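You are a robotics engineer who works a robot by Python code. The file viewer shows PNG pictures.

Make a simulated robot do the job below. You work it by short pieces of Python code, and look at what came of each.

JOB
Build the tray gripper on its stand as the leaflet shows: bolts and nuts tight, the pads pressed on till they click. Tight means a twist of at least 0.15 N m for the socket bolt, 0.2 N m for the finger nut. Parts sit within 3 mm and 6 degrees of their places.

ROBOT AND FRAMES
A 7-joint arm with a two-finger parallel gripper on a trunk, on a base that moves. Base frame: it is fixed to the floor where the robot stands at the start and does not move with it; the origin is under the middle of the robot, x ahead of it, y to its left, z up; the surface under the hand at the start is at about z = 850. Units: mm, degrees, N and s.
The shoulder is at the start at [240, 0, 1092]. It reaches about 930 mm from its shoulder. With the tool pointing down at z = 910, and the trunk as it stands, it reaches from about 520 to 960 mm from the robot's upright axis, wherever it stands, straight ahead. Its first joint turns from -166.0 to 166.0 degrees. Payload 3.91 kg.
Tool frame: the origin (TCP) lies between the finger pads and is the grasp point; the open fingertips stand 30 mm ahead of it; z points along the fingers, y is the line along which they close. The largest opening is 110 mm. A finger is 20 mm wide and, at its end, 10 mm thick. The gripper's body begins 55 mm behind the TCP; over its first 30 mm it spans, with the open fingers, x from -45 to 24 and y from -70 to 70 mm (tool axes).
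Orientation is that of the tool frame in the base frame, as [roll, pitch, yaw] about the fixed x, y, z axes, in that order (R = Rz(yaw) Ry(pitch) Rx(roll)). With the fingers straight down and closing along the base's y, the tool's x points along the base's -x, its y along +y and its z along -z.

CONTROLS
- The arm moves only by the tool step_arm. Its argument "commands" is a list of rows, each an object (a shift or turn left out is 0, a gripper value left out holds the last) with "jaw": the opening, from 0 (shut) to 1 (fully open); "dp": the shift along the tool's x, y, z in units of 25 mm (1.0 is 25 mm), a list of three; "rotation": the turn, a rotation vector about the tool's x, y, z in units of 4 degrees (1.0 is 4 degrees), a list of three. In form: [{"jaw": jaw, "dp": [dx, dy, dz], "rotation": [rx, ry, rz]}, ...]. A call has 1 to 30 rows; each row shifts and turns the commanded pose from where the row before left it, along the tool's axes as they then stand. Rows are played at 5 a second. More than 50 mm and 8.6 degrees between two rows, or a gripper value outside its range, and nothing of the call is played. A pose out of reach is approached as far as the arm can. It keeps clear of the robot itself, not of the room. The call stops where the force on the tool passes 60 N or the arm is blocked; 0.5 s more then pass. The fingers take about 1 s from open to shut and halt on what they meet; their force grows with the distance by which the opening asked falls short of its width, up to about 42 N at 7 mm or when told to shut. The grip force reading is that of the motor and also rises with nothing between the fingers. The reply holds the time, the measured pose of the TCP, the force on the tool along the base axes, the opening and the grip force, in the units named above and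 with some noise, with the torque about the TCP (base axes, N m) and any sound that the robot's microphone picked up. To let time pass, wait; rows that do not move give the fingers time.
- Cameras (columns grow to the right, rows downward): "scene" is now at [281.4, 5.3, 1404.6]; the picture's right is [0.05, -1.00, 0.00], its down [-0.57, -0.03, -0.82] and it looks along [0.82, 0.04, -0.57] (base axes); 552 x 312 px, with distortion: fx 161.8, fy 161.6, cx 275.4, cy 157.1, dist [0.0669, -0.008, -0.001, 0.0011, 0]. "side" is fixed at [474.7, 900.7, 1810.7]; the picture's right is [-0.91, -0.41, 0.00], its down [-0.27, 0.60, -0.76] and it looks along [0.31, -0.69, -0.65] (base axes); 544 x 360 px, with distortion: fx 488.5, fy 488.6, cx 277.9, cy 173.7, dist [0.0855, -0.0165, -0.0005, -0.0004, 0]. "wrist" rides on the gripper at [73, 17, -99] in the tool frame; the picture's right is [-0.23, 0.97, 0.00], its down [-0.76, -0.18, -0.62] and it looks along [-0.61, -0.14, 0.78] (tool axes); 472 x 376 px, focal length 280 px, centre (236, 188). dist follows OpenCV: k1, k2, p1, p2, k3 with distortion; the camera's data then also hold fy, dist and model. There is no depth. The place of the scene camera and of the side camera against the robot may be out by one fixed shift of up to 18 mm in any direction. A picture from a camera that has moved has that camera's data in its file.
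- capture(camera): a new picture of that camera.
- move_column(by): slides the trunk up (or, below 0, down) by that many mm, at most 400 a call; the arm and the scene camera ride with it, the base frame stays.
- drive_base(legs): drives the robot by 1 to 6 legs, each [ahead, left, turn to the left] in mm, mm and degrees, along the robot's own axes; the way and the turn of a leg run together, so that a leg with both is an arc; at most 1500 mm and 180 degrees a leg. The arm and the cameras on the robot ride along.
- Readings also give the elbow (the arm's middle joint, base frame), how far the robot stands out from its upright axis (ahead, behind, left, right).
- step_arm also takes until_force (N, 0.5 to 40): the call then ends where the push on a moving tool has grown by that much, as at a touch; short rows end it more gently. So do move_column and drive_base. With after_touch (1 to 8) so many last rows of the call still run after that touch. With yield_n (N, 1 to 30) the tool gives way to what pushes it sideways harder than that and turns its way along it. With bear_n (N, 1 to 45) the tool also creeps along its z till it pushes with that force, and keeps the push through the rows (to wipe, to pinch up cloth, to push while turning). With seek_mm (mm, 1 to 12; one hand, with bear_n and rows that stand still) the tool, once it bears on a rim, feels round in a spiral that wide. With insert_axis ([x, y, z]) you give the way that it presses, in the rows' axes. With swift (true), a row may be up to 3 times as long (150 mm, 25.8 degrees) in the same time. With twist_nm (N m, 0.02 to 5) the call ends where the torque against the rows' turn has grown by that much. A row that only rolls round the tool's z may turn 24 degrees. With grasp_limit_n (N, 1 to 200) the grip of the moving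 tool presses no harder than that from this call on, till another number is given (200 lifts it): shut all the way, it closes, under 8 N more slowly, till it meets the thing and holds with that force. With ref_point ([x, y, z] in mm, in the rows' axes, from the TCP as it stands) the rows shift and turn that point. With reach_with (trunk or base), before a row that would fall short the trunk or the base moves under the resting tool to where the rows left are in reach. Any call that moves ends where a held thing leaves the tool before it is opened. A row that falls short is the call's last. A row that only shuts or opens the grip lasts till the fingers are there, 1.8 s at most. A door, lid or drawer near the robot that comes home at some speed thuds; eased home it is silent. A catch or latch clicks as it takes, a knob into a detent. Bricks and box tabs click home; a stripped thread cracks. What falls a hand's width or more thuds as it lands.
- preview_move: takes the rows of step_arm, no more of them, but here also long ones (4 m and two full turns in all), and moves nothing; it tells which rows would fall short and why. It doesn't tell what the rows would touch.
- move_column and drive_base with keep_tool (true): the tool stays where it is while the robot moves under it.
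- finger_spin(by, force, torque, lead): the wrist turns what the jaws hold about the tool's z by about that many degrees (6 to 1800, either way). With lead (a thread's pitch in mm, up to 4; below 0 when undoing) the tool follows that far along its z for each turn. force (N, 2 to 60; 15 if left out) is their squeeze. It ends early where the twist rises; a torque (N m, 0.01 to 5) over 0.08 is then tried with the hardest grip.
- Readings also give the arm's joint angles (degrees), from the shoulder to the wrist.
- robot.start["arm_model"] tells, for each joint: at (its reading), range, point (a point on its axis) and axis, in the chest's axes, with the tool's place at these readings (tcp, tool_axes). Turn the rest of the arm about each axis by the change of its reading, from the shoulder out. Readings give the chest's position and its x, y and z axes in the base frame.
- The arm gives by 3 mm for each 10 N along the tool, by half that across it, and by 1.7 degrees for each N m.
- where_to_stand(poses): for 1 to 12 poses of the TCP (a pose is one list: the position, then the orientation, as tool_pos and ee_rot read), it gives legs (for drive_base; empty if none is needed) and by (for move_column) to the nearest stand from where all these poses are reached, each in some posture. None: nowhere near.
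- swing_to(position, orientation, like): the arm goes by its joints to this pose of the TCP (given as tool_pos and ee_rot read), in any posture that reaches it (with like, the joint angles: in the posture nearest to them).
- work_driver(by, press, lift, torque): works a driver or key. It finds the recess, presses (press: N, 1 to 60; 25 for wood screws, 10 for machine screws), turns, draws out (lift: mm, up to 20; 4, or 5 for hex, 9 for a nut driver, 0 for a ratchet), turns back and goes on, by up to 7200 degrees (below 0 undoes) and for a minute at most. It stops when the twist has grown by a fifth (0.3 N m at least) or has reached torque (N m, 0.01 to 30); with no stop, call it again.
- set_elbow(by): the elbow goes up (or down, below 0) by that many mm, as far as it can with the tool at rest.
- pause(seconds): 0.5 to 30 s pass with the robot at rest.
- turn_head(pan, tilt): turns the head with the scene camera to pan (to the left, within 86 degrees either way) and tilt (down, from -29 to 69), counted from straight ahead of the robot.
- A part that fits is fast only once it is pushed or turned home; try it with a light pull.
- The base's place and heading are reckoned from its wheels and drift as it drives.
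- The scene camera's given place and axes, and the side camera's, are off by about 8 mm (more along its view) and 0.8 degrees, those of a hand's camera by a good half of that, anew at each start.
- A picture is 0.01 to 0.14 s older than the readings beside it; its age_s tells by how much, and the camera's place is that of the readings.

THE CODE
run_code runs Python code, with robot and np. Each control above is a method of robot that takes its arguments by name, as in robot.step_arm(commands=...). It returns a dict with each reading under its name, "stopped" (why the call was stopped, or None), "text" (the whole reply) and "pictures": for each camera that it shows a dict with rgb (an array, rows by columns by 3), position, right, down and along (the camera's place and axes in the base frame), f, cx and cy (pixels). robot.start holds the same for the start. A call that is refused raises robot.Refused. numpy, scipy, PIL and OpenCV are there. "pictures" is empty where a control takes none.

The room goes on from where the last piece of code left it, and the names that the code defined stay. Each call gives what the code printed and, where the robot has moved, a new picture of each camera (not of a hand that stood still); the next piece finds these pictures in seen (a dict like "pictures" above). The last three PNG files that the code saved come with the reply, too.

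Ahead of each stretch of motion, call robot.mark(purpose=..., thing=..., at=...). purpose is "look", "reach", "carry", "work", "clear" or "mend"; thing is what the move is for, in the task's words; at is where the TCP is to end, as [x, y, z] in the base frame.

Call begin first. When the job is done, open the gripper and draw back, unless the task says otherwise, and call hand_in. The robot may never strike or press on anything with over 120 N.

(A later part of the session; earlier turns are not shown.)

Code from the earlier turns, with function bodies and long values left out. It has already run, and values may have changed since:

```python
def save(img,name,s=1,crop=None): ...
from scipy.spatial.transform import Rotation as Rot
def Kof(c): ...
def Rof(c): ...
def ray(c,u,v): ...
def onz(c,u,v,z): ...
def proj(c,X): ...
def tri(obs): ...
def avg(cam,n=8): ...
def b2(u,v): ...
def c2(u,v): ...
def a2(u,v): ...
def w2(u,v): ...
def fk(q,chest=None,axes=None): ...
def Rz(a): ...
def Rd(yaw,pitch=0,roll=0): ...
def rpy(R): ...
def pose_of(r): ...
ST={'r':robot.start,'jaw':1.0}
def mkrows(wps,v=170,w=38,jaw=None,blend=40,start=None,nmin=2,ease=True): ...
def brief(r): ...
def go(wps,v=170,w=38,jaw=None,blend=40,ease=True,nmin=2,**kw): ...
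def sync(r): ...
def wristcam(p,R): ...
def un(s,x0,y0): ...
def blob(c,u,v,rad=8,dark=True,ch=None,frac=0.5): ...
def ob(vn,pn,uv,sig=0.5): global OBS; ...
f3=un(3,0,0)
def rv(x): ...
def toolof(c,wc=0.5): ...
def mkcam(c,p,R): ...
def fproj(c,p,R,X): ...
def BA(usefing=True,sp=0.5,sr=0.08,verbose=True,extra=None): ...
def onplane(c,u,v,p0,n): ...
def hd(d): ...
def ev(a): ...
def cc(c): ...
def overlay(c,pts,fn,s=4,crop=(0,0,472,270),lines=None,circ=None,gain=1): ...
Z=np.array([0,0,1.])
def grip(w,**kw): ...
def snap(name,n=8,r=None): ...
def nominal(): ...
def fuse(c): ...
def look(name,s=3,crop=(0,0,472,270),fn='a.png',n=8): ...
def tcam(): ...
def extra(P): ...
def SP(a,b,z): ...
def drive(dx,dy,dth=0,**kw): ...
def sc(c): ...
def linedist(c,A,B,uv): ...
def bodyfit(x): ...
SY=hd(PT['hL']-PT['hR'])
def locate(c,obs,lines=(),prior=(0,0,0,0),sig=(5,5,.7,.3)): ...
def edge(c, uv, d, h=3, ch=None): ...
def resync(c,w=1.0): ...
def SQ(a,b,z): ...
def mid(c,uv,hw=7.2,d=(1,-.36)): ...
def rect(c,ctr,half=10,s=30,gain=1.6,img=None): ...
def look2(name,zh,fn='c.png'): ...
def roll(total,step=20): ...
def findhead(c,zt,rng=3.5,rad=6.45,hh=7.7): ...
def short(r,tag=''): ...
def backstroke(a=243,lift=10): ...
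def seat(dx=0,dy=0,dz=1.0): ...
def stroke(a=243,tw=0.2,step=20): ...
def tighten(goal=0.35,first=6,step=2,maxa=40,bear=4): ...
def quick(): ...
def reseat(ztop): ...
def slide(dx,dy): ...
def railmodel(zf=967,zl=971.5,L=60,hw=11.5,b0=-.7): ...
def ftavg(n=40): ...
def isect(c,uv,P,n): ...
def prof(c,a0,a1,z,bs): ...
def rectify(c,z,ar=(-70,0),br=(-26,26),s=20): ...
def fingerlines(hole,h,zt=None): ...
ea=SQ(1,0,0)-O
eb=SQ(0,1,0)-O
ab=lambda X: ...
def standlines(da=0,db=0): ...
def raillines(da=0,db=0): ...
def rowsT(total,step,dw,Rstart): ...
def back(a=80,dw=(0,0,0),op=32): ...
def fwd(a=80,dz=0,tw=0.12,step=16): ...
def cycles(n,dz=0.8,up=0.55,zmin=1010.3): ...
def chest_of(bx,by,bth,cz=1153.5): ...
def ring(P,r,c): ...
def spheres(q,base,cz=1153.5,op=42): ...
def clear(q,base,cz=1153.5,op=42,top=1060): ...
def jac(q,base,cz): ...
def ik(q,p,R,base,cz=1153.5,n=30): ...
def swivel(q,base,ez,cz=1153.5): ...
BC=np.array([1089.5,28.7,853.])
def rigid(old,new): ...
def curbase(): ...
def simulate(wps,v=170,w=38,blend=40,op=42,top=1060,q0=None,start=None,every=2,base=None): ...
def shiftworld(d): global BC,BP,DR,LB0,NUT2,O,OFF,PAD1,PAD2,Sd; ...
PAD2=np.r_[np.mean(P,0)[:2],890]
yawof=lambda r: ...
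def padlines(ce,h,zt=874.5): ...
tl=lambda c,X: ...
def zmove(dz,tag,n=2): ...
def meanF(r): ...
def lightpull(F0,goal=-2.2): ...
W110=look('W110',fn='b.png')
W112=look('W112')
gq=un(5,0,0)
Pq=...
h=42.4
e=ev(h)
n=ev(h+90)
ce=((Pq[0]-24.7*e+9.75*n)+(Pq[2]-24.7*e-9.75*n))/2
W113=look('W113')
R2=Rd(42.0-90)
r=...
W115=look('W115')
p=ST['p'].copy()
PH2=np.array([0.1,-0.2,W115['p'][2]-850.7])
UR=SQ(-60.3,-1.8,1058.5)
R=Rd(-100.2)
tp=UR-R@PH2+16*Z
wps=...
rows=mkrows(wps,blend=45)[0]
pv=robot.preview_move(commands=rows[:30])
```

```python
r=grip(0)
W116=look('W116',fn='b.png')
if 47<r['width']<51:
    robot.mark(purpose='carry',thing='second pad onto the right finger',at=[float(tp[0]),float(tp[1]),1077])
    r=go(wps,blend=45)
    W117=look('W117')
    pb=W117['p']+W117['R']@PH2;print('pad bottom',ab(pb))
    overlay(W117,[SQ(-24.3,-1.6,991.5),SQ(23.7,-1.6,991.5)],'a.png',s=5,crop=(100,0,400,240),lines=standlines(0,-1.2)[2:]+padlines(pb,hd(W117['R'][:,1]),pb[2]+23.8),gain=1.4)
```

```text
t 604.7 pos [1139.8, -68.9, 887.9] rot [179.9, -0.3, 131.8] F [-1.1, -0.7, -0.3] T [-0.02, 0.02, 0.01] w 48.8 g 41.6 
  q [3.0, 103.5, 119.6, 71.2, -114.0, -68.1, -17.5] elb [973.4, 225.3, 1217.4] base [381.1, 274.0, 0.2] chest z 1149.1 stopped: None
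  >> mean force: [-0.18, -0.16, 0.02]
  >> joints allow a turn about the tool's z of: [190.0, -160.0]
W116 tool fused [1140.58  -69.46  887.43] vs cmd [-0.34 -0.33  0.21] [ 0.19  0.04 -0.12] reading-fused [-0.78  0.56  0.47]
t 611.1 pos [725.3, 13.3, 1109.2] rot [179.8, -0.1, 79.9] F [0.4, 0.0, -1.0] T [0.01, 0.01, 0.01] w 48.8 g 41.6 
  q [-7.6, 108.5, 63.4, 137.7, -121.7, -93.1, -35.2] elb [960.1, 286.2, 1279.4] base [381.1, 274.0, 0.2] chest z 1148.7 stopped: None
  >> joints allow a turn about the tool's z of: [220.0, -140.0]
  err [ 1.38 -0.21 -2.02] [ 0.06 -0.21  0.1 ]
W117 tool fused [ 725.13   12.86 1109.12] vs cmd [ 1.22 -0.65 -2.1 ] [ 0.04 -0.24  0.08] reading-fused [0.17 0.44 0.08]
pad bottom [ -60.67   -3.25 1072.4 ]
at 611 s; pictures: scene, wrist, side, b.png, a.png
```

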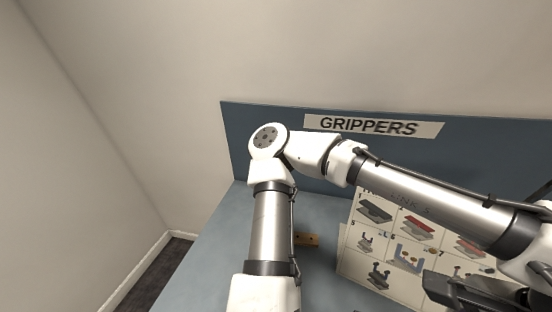

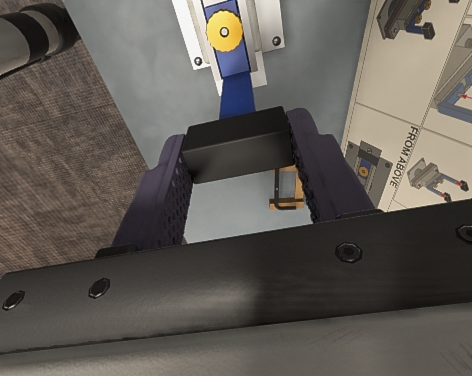

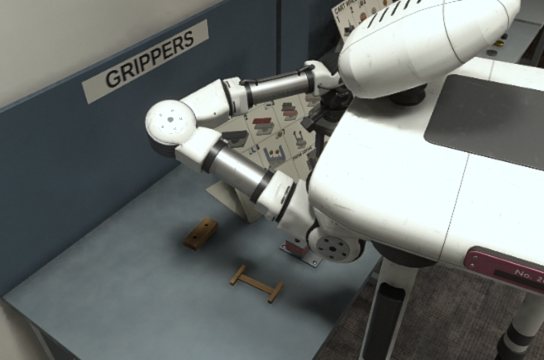

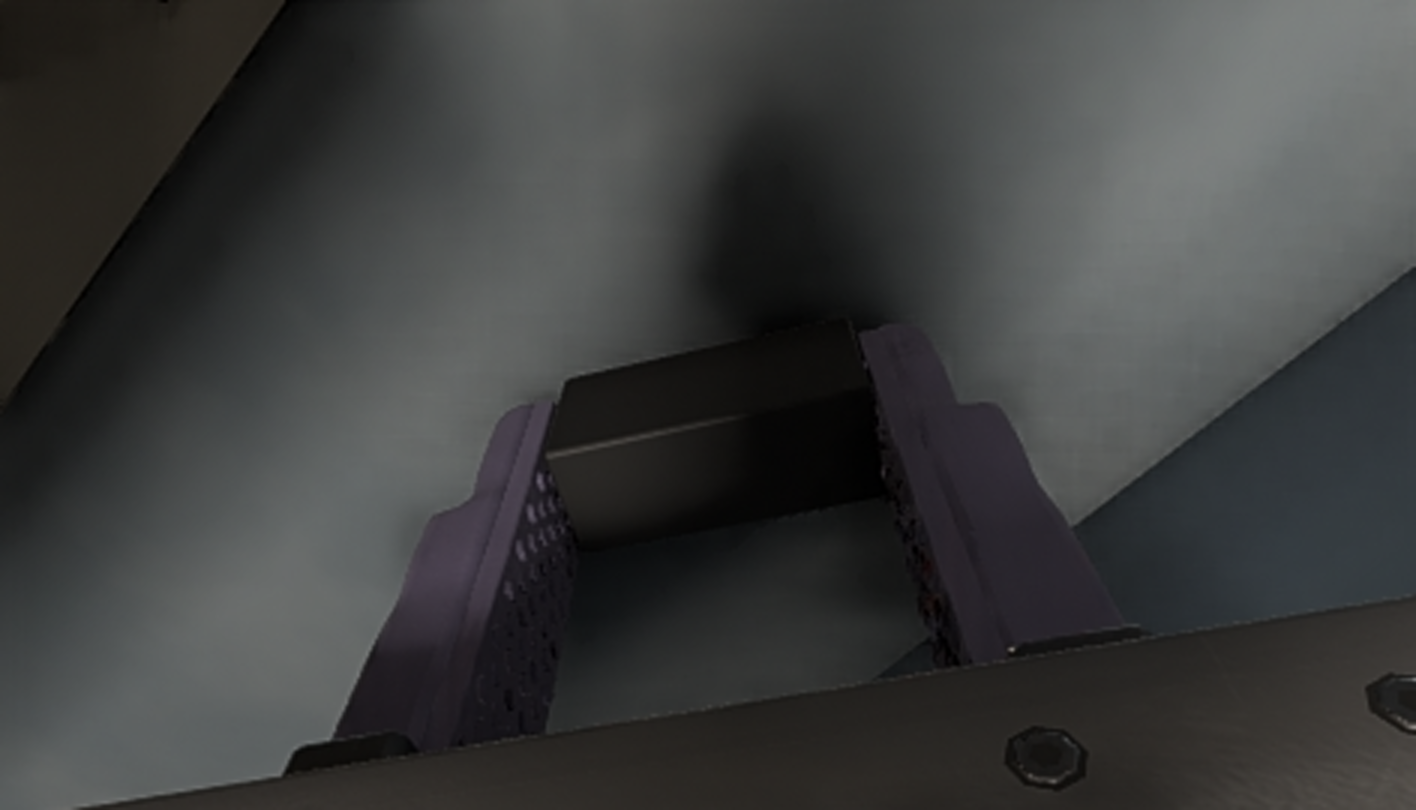

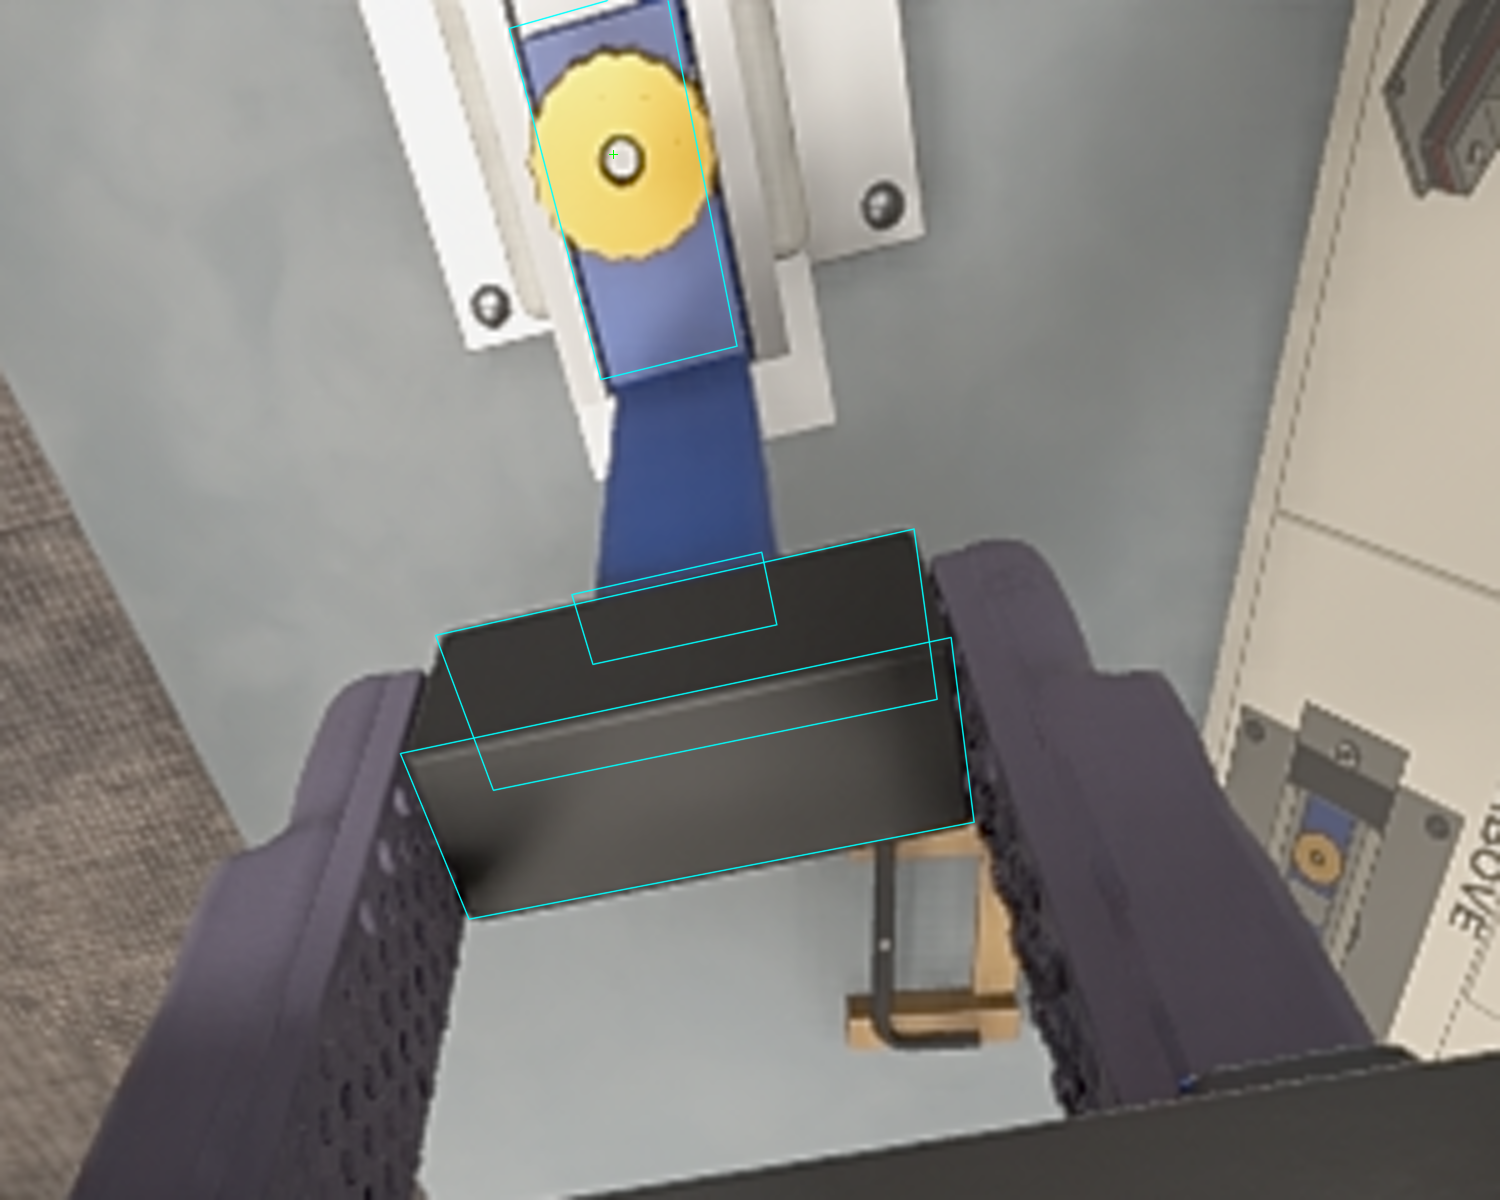

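```python
gq=un(5,100,0)
A=[ab(onz(W117,*gq(*uv),977.7)) for uv in [(611,387),(748,355)]];print(A,ab(onz(W117,*gq(621.5,160),991.5)))
ai=np.mean([a[0] for a in A])
Bq=[ab(isect(W117,gq(*uv),SQ(ai,0,0),ea)) for uv in [(595,597),(777,553)]];print(Bq)
tgt=np.array([ai-5.1,(np.mean([x[1] for x in Bq])*2+np.mean([x[1] for x in A]))/3+0.2]);d=tgt-ab(pb)[:2];print('target',tgt,d)
xy=(W117['p']+d[0]*ea+d[1]*eb)[:2]
resync(W117,0.7)
r=go([(np.r_[xy,1102],R,20),(np.r_[xy,1086],R,16)],v=20,blend=2,until_force=4)
W118=look('W118')
pb=W118['p']+W118['R']@PH2;print('pad bottom',ab(pb))
overlay(W118,None,'a.png',s=5,crop=(100,0,400,240),lines=fingerlines(SQ(ai+32,tgt[1]-.2,977.7),SY+180)+padlines(pb,hd(W118['R'][:,1]),pb[2]+23.8),gain=1.4)
```

```text
[array([-57.86,   8.12, 977.7 ]), array([-58.09, -14.03, 977.7 ])] [-25.29  -2.6  991.5 ]
[array([ -57.97,    7.2 , 1055.51]), array([ -57.97,  -14.18, 1054.61])]
target [-63.07  -3.11] [-2.41  0.14]
t 613.2 pos [722.6, 11.6, 1093.7] rot [-179.7, 0.0, 79.8] F [0.5, 0.5, 0.5] T [0.01, -0.01, 0.04] w 48.8 g 42.0 
  q [-7.0, 107.5, 66.0, 138.6, -119.6, -91.7, -35.6] elb [959.8, 287.0, 1271.7] base [381.1, 274.0, 0.2] chest z 1148.7 stopped: stopped in row 8: the force on the tool changed by as much as was asked; the commanded pose now lies on the row's line, as far along as the tool got
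  >> joints allow a turn about the tool's z of: [220.0, -140.0]
  >> stopped in row 8: the force on the tool changed by as much as was asked; the commanded pose now lies on the row's line, as far along as the tool got
  err [-1.97  1.08  7.7 ] [ 0.05  0.3  -0.  ]
W118 tool fused [ 723.59   10.6  1094.02] vs cmd [ 0.99 -1.    0.32] [ 0.09 -0.03  0.02] reading-fused [-0.99  1.   -0.32]
pad bottom [ -63.16   -1.81 1057.3 ]
at 613 s; pictures: scene, wrist, side, a.png
```

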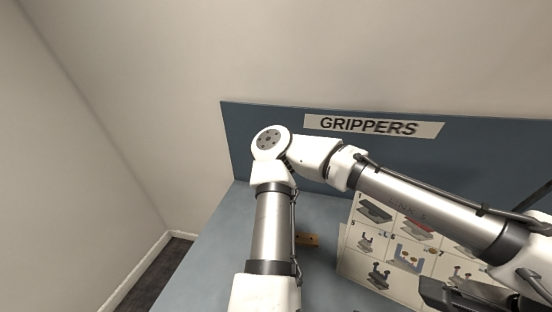

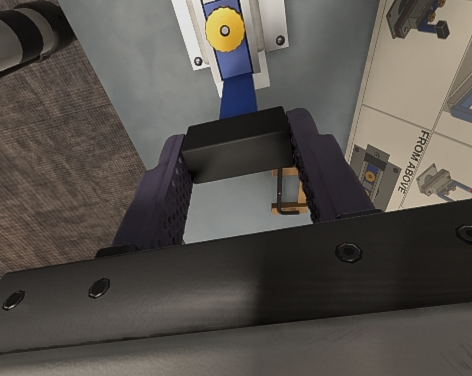

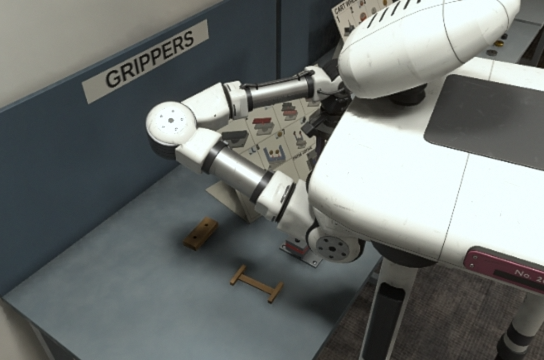

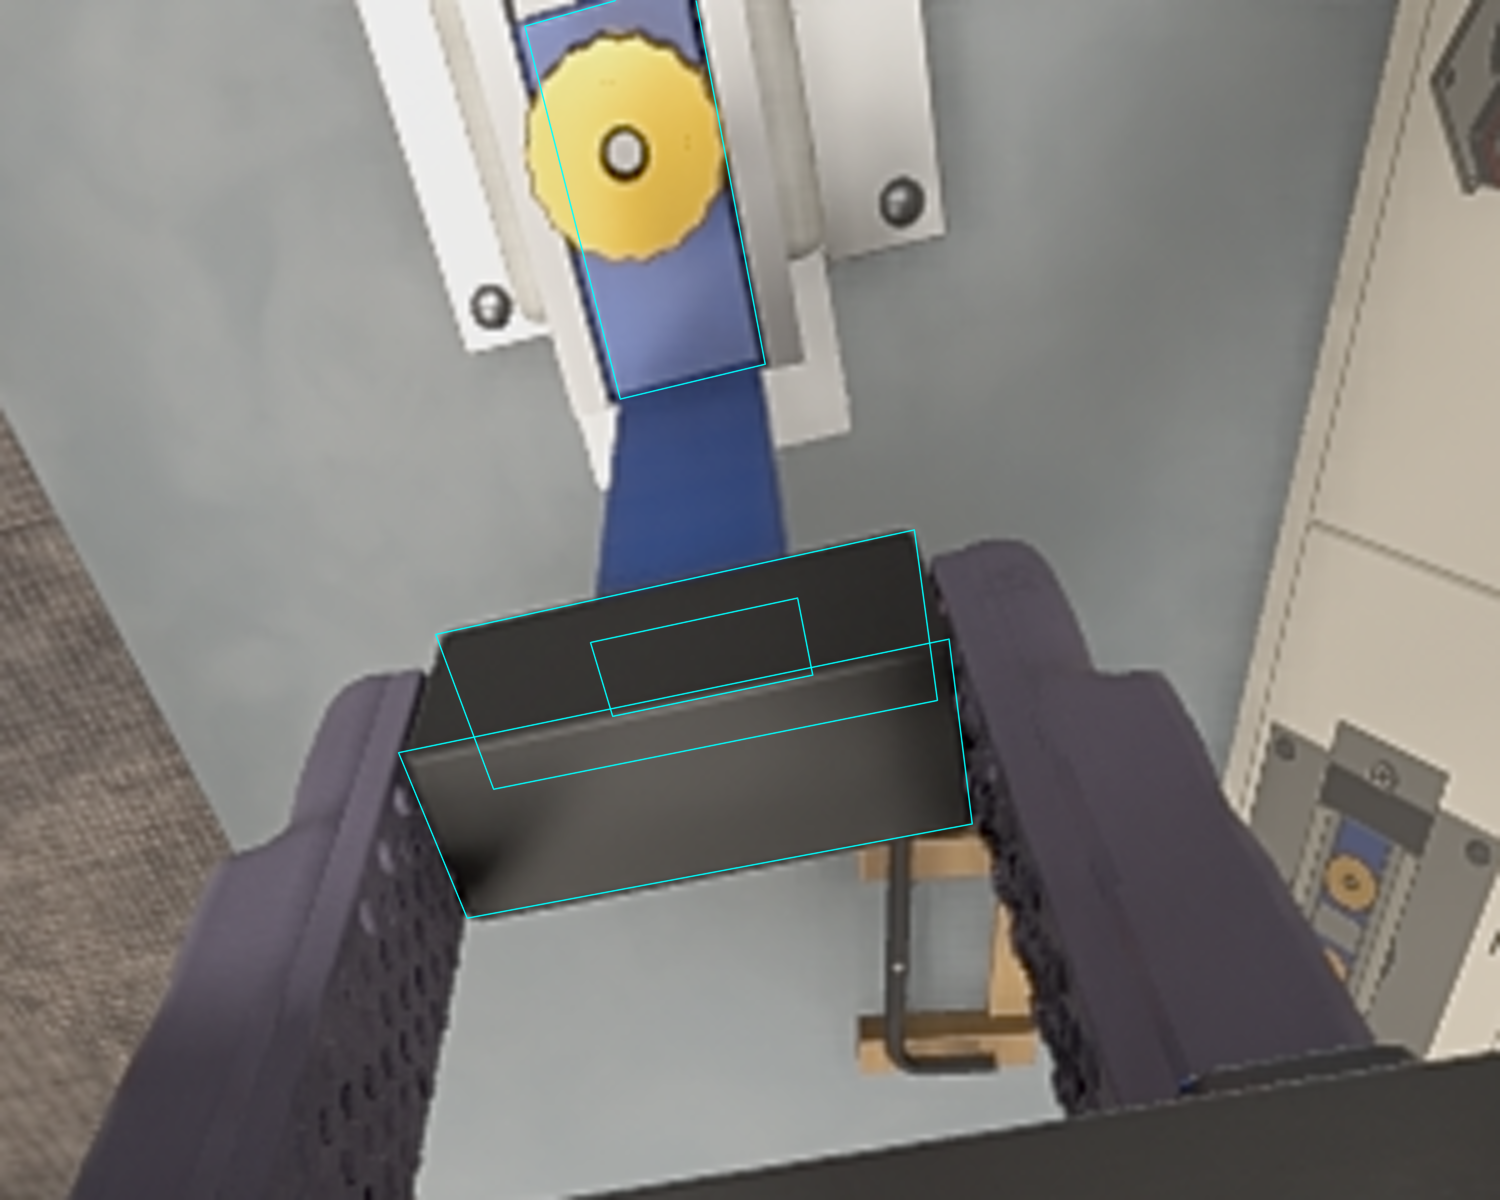

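```python
rows=[{'dp':[0,0.3/25,0]}]*3+[{'dp':[0,0,0]}]*4
r=short(robot.step_arm(commands=rows,bear_n=3.5),'seat');print([l for l in r['text'].split('\n') if l.startswith(('mean','heard'))])
W119=look('W119')
pb=W119['p']+W119['R']@PH2;print('pad bottom',ab(pb))
overlay(W119,None,'a.png',s=5,crop=(100,0,400,240),lines=fingerlines(SQ(ai+32,tgt[1]-.2,977.7),SY+180)+padlines(pb,hd(W119['R'][:,1]),pb[2]+23.8),gain=1.4)
```

```text
seat t 614.7 [723.1, 11.7, 1093.2] yaw -100.1 F [1.0, 2.6, 3.2] T [0.1, -0.12, 0.02] w 48.8 q67 [-91.8, -35.7] elbz 1271.7  
['mean force: [0.79, 2.29, 3.28]']
W119 tool fused [ 723.83   10.76 1093.28] vs cmd [ 0.73 -0.94  0.08] [ 0.06 -0.08  0.01] reading-fused [-0.73  0.94 -0.08]
pad bottom [ -62.85   -2.18 1056.56]
at 615 s; pictures: scene, wrist, side, a.png
```

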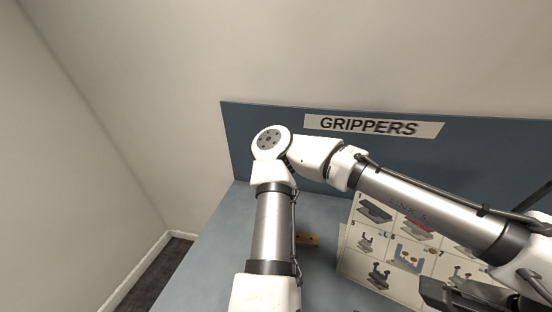

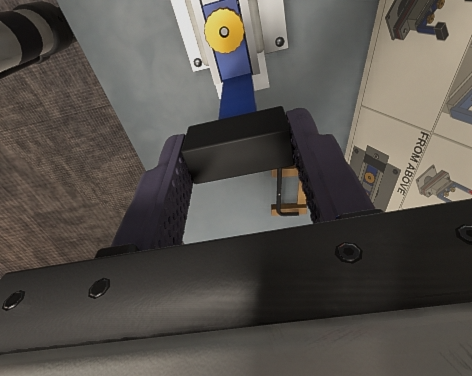

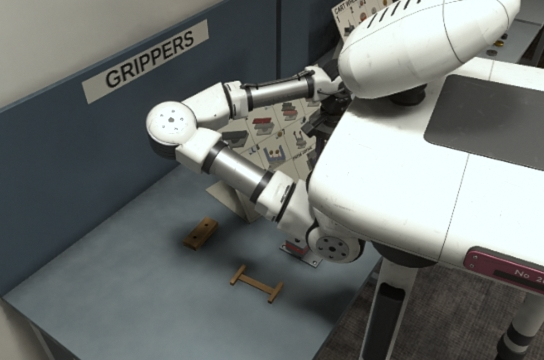

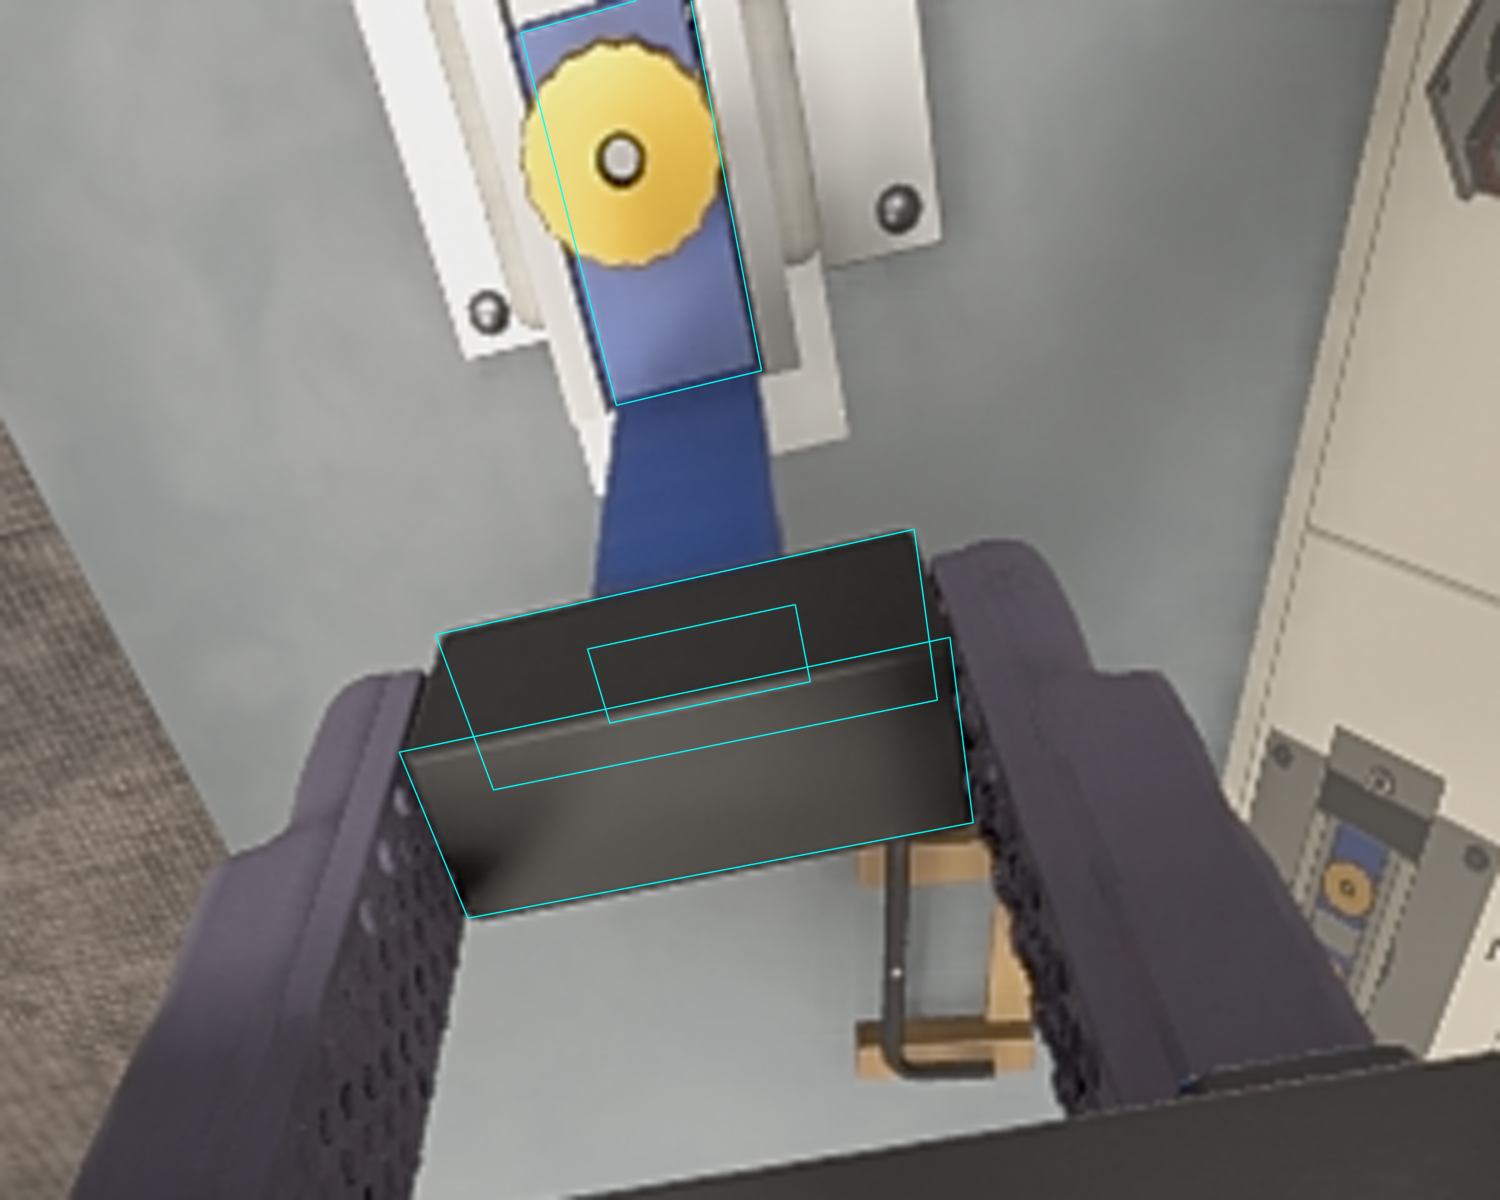

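```python
rows=[{'dp':[0.35/25,0.03/25,0]}]*3+[{'dp':[0,0,0]}]*4
r=short(robot.step_arm(commands=rows,bear_n=3.5),'seat');print([l for l in r['text'].split('\n') if l.startswith(('mean','heard'))])
W120=look('W120')
pb=W120['p']+W120['R']@PH2;print('pad bottom',ab(pb))
```

```text
seat t 616.4 [724.8, 12.1, 1087.9] yaw -100.1 F [0.4, -0.5, 0.1] T [0.02, -0.01, -0.01] w 48.8 q67 [-91.2, -35.7] elbz 1266.3  
['mean force: [0.43, -0.27, -0.28]']
W120 tool fused [ 724.6    10.93 1088.04] vs cmd [-0.2  -1.17  0.14] [-0.02 -0.02 -0.  ] reading-fused [ 0.2   1.17 -0.14]
pad bottom [ -62.73   -2.81 1051.32]
at 616 s; pictures: scene, wrist, side, a.png
```

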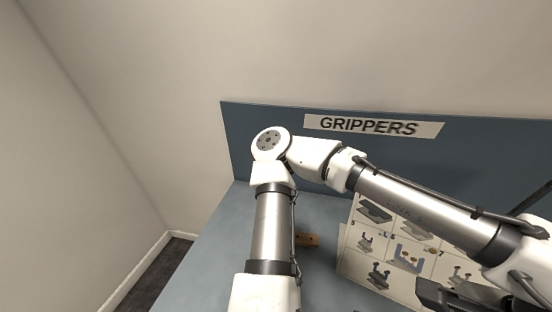

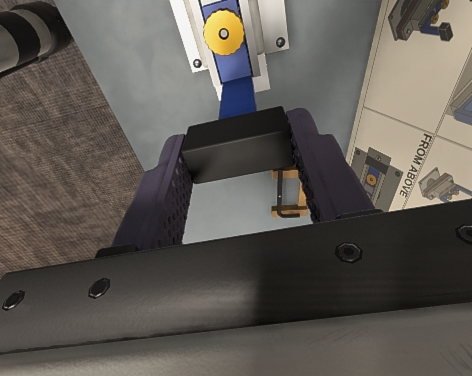

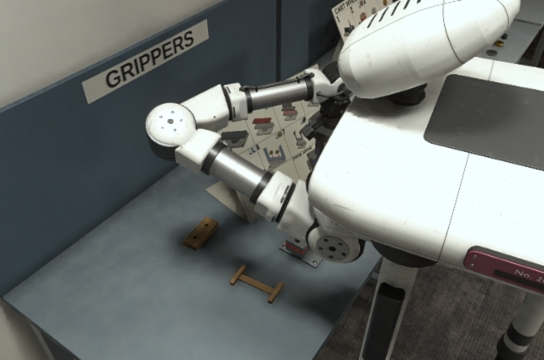

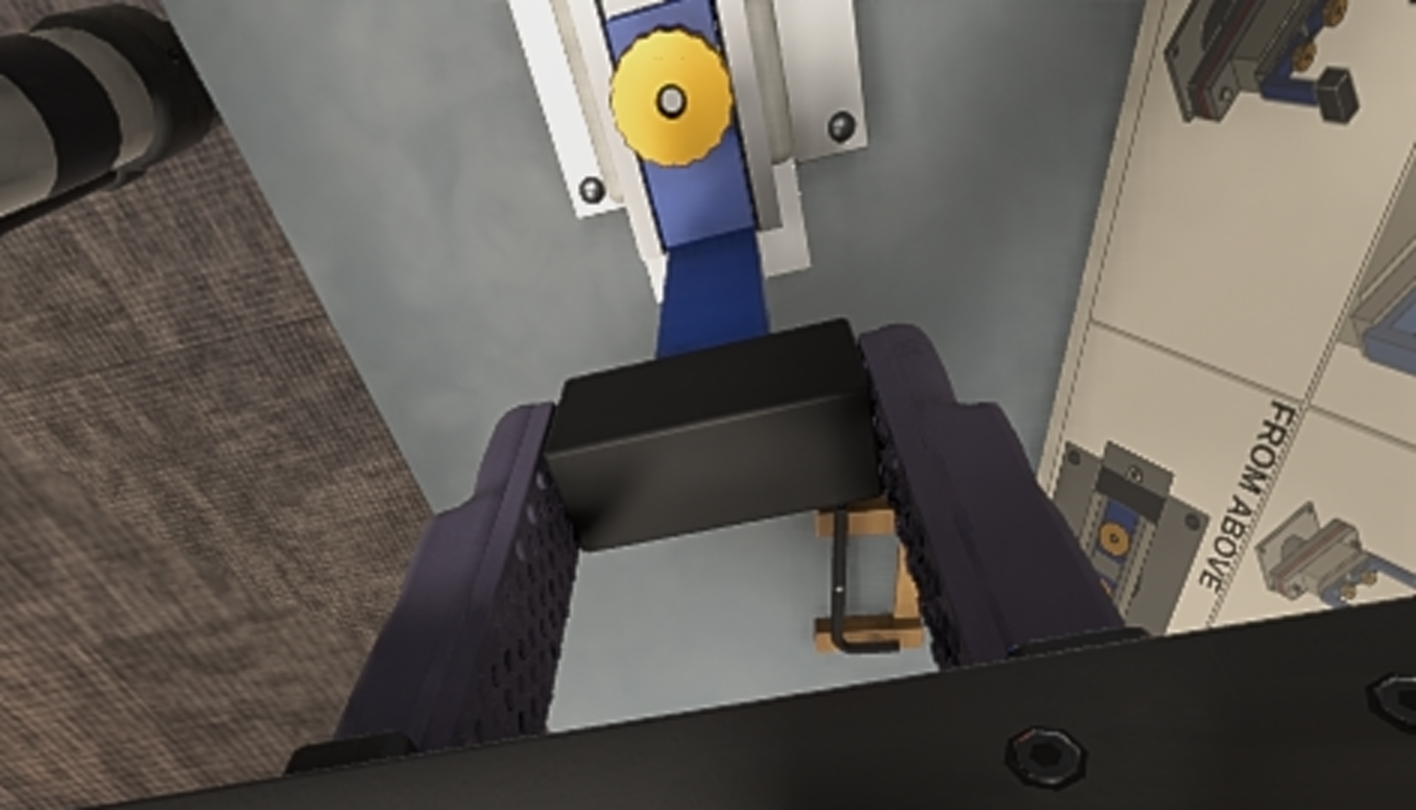

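```python
robot.mark(purpose='work',thing='press the second pad home and try it',at=[724.6,11,1077])
r=robot.step_arm(commands=[{'dp':[0,0,2.1/25]}]*8,until_force=28);ST['r']=r;brief(r)
W121=look('W121');print('pad bottom',ab(W121['p']+W121['R']@PH2))
if 'snap' in r['text'] and r['contact_force'][2]>12:
    r,tot=lightpull(r['contact_force'][2])
    W122=look('W122');print('pad bottom',ab(W122['p']+W122['R']@PH2))
```

```text
t 618.3 pos [724.8, 11.4, 1077.4] rot [179.9, -0.3, 79.9] F [0.2, 3.1, 18.0] T [0.3, -0.23, -0.01] w 48.8 g 42.3 
  q [-6.7, 106.6, 68.7, 139.9, -116.9, -90.6, -36.1] elb [960.2, 280.0, 1265.2] base [381.1, 274.0, 0.2] chest z 1148.7 stopped: None
  >> joints allow a turn about the tool's z of: [210.0, -140.0]
  >> heard: snap
W121 tool fused [ 724.01   11.01 1077.27] vs cmd [ -0.79  -1.09 -10.63] [ 0.25 -0.38 -0.05] reading-fused [0.79 0.39 0.13]
pad bottom [ -62.54   -2.41 1040.55]
pull 4.46 [724.8, 11.4, 1077.4] ['contact_force: [3.5, 2.6, 6.3]', 'mean force: [3.02, 2.0, 5.42]']
pull 2.14 [724.8, 11.3, 1077.4] ['contact_force: [2.4, 2.7, -3.3]', 'mean force: [2.56, 2.23, -2.16]']
pull 0.35 [724.8, 11.4, 1077.4] ['contact_force: [-0.5, -0.5, -3.3]', 'mean force: [0.11, -0.16, -2.7]']
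W122 tool fused [ 724.03   11.02 1077.31] vs cmd [ -0.77  -1.08 -10.59] [ 0.26 -0.39 -0.05] reading-fused [0.77 0.38 0.09]
pad bottom [ -62.53   -2.43 1040.59]
at 621 s; pictures: scene, wrist, side, a.png
```

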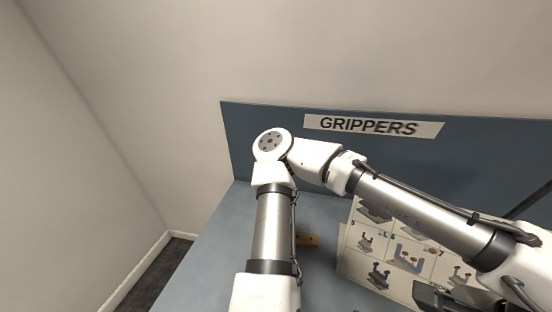

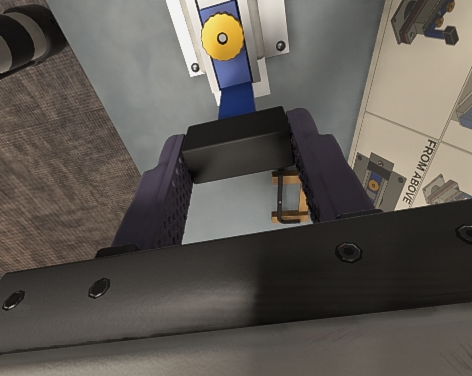

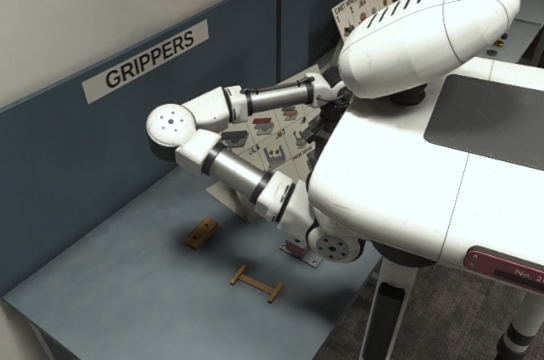

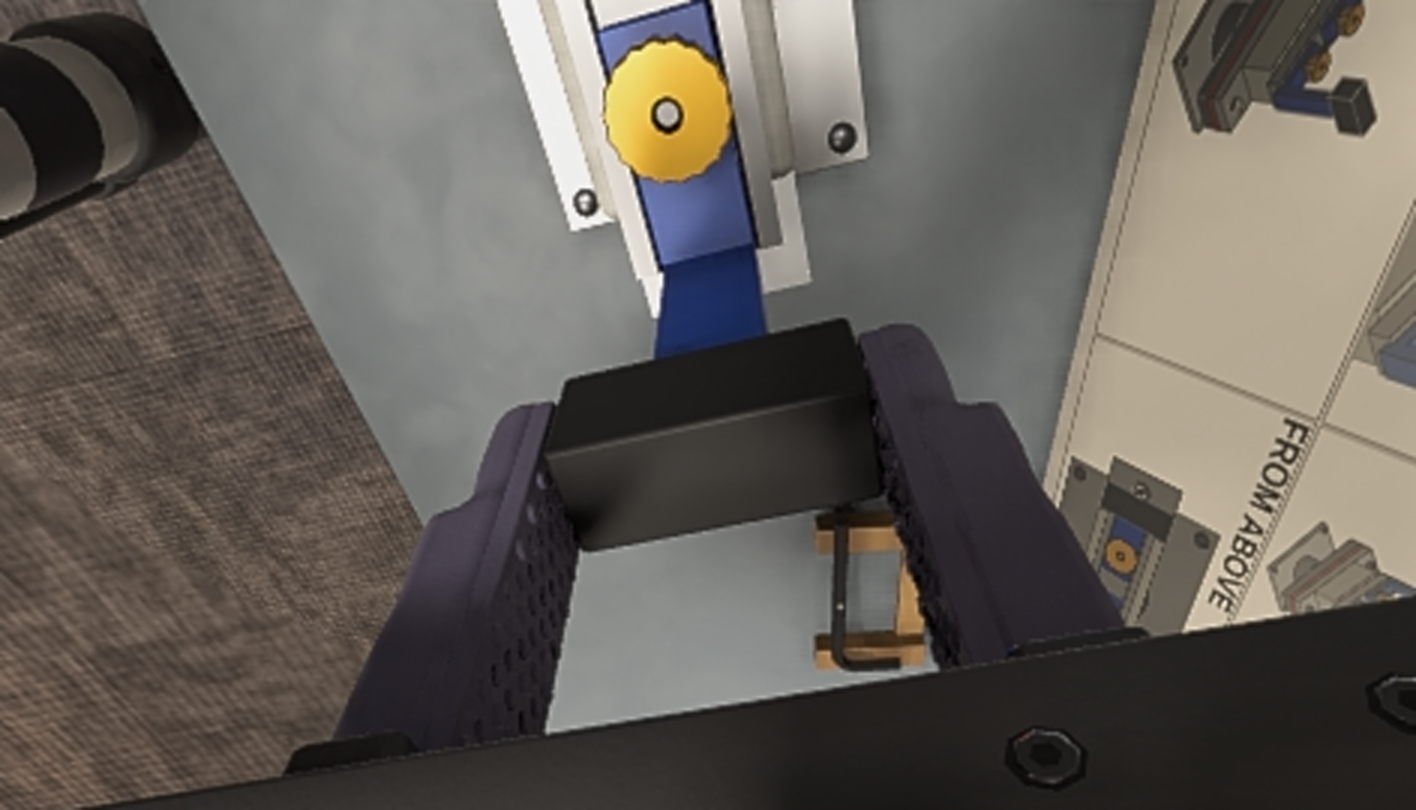

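```python
ST['p']=W122['p']+[0.3,0,0.8];ST['R']=Rot.from_matrix([W122['R'],R]).mean().as_matrix()
out=np.array([835,110,1185.])
robot.mark(purpose='clear',thing='finished tray gripper',at=[float(x) for x in out])
r=go([(ST['p']-[0,0,0.8],None)],jaw=110,nmin=3)
wps=[(ST['p']+[0,0,48],R,100),(out,Rd(-108))]
print(robot.preview_move(commands=mkrows(wps,blend=25)[0])['text'])
r=go(wps,blend=25)
W123=look('W123',n=24)
save(W123['rgb'],'b.png',6,(30,0,270,200))
C123=avg('scene',16);S123=avg('side',16);save(S123['rgb'],'c.png',3)
```

```text
t 623.0 pos [723.7, 11.7, 1078.1] rot [-179.9, -0.1, 80.0] F [0.1, -0.6, -1.3] T [-0.02, -0.03, 0.02] w 109.9 g 0.0 
  q [-6.8, 106.4, 68.3, 140.0, -117.2, -90.6, -36.3] elb [963.9, 284.2, 1263.6] base [381.1, 274.0, 0.2] chest z 1148.1 stopped: None
  >> joints allow a turn about the tool's z of: [220.0, -140.0]
  err [-0.63  0.68  0.79] [-0.03  0.18  0.18]
every row is in reach
t 625.4 pos [833.3, 111.2, 1184.3] rot [180.0, 0.5, 72.2] F [-0.3, 0.4, 0.0] T [0.0, -0.03, -0.02] w 109.9 g 0.1 
  q [-34.6, 106.2, 50.8, 131.4, -129.4, -105.2, -0.4] elb [915.7, 445.5, 1270.0] base [381.1, 273.9, 0.2] chest z 1148.1 stopped: None
  >> joints allow a turn about the tool's z of: [180.0, -180.0]
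  err [-1.7  1.2 -0.7] [-0.48  0.15  0.2 ]
W123 tool fused [ 833.26  110.48 1183.74] vs cmd [-1.74  0.48 -1.26] [-0.46  0.12  0.14] reading-fused [0.04 0.72 0.56]
at 625 s; pictures: scene, wrist, side, a.png, b.png, c.png
```

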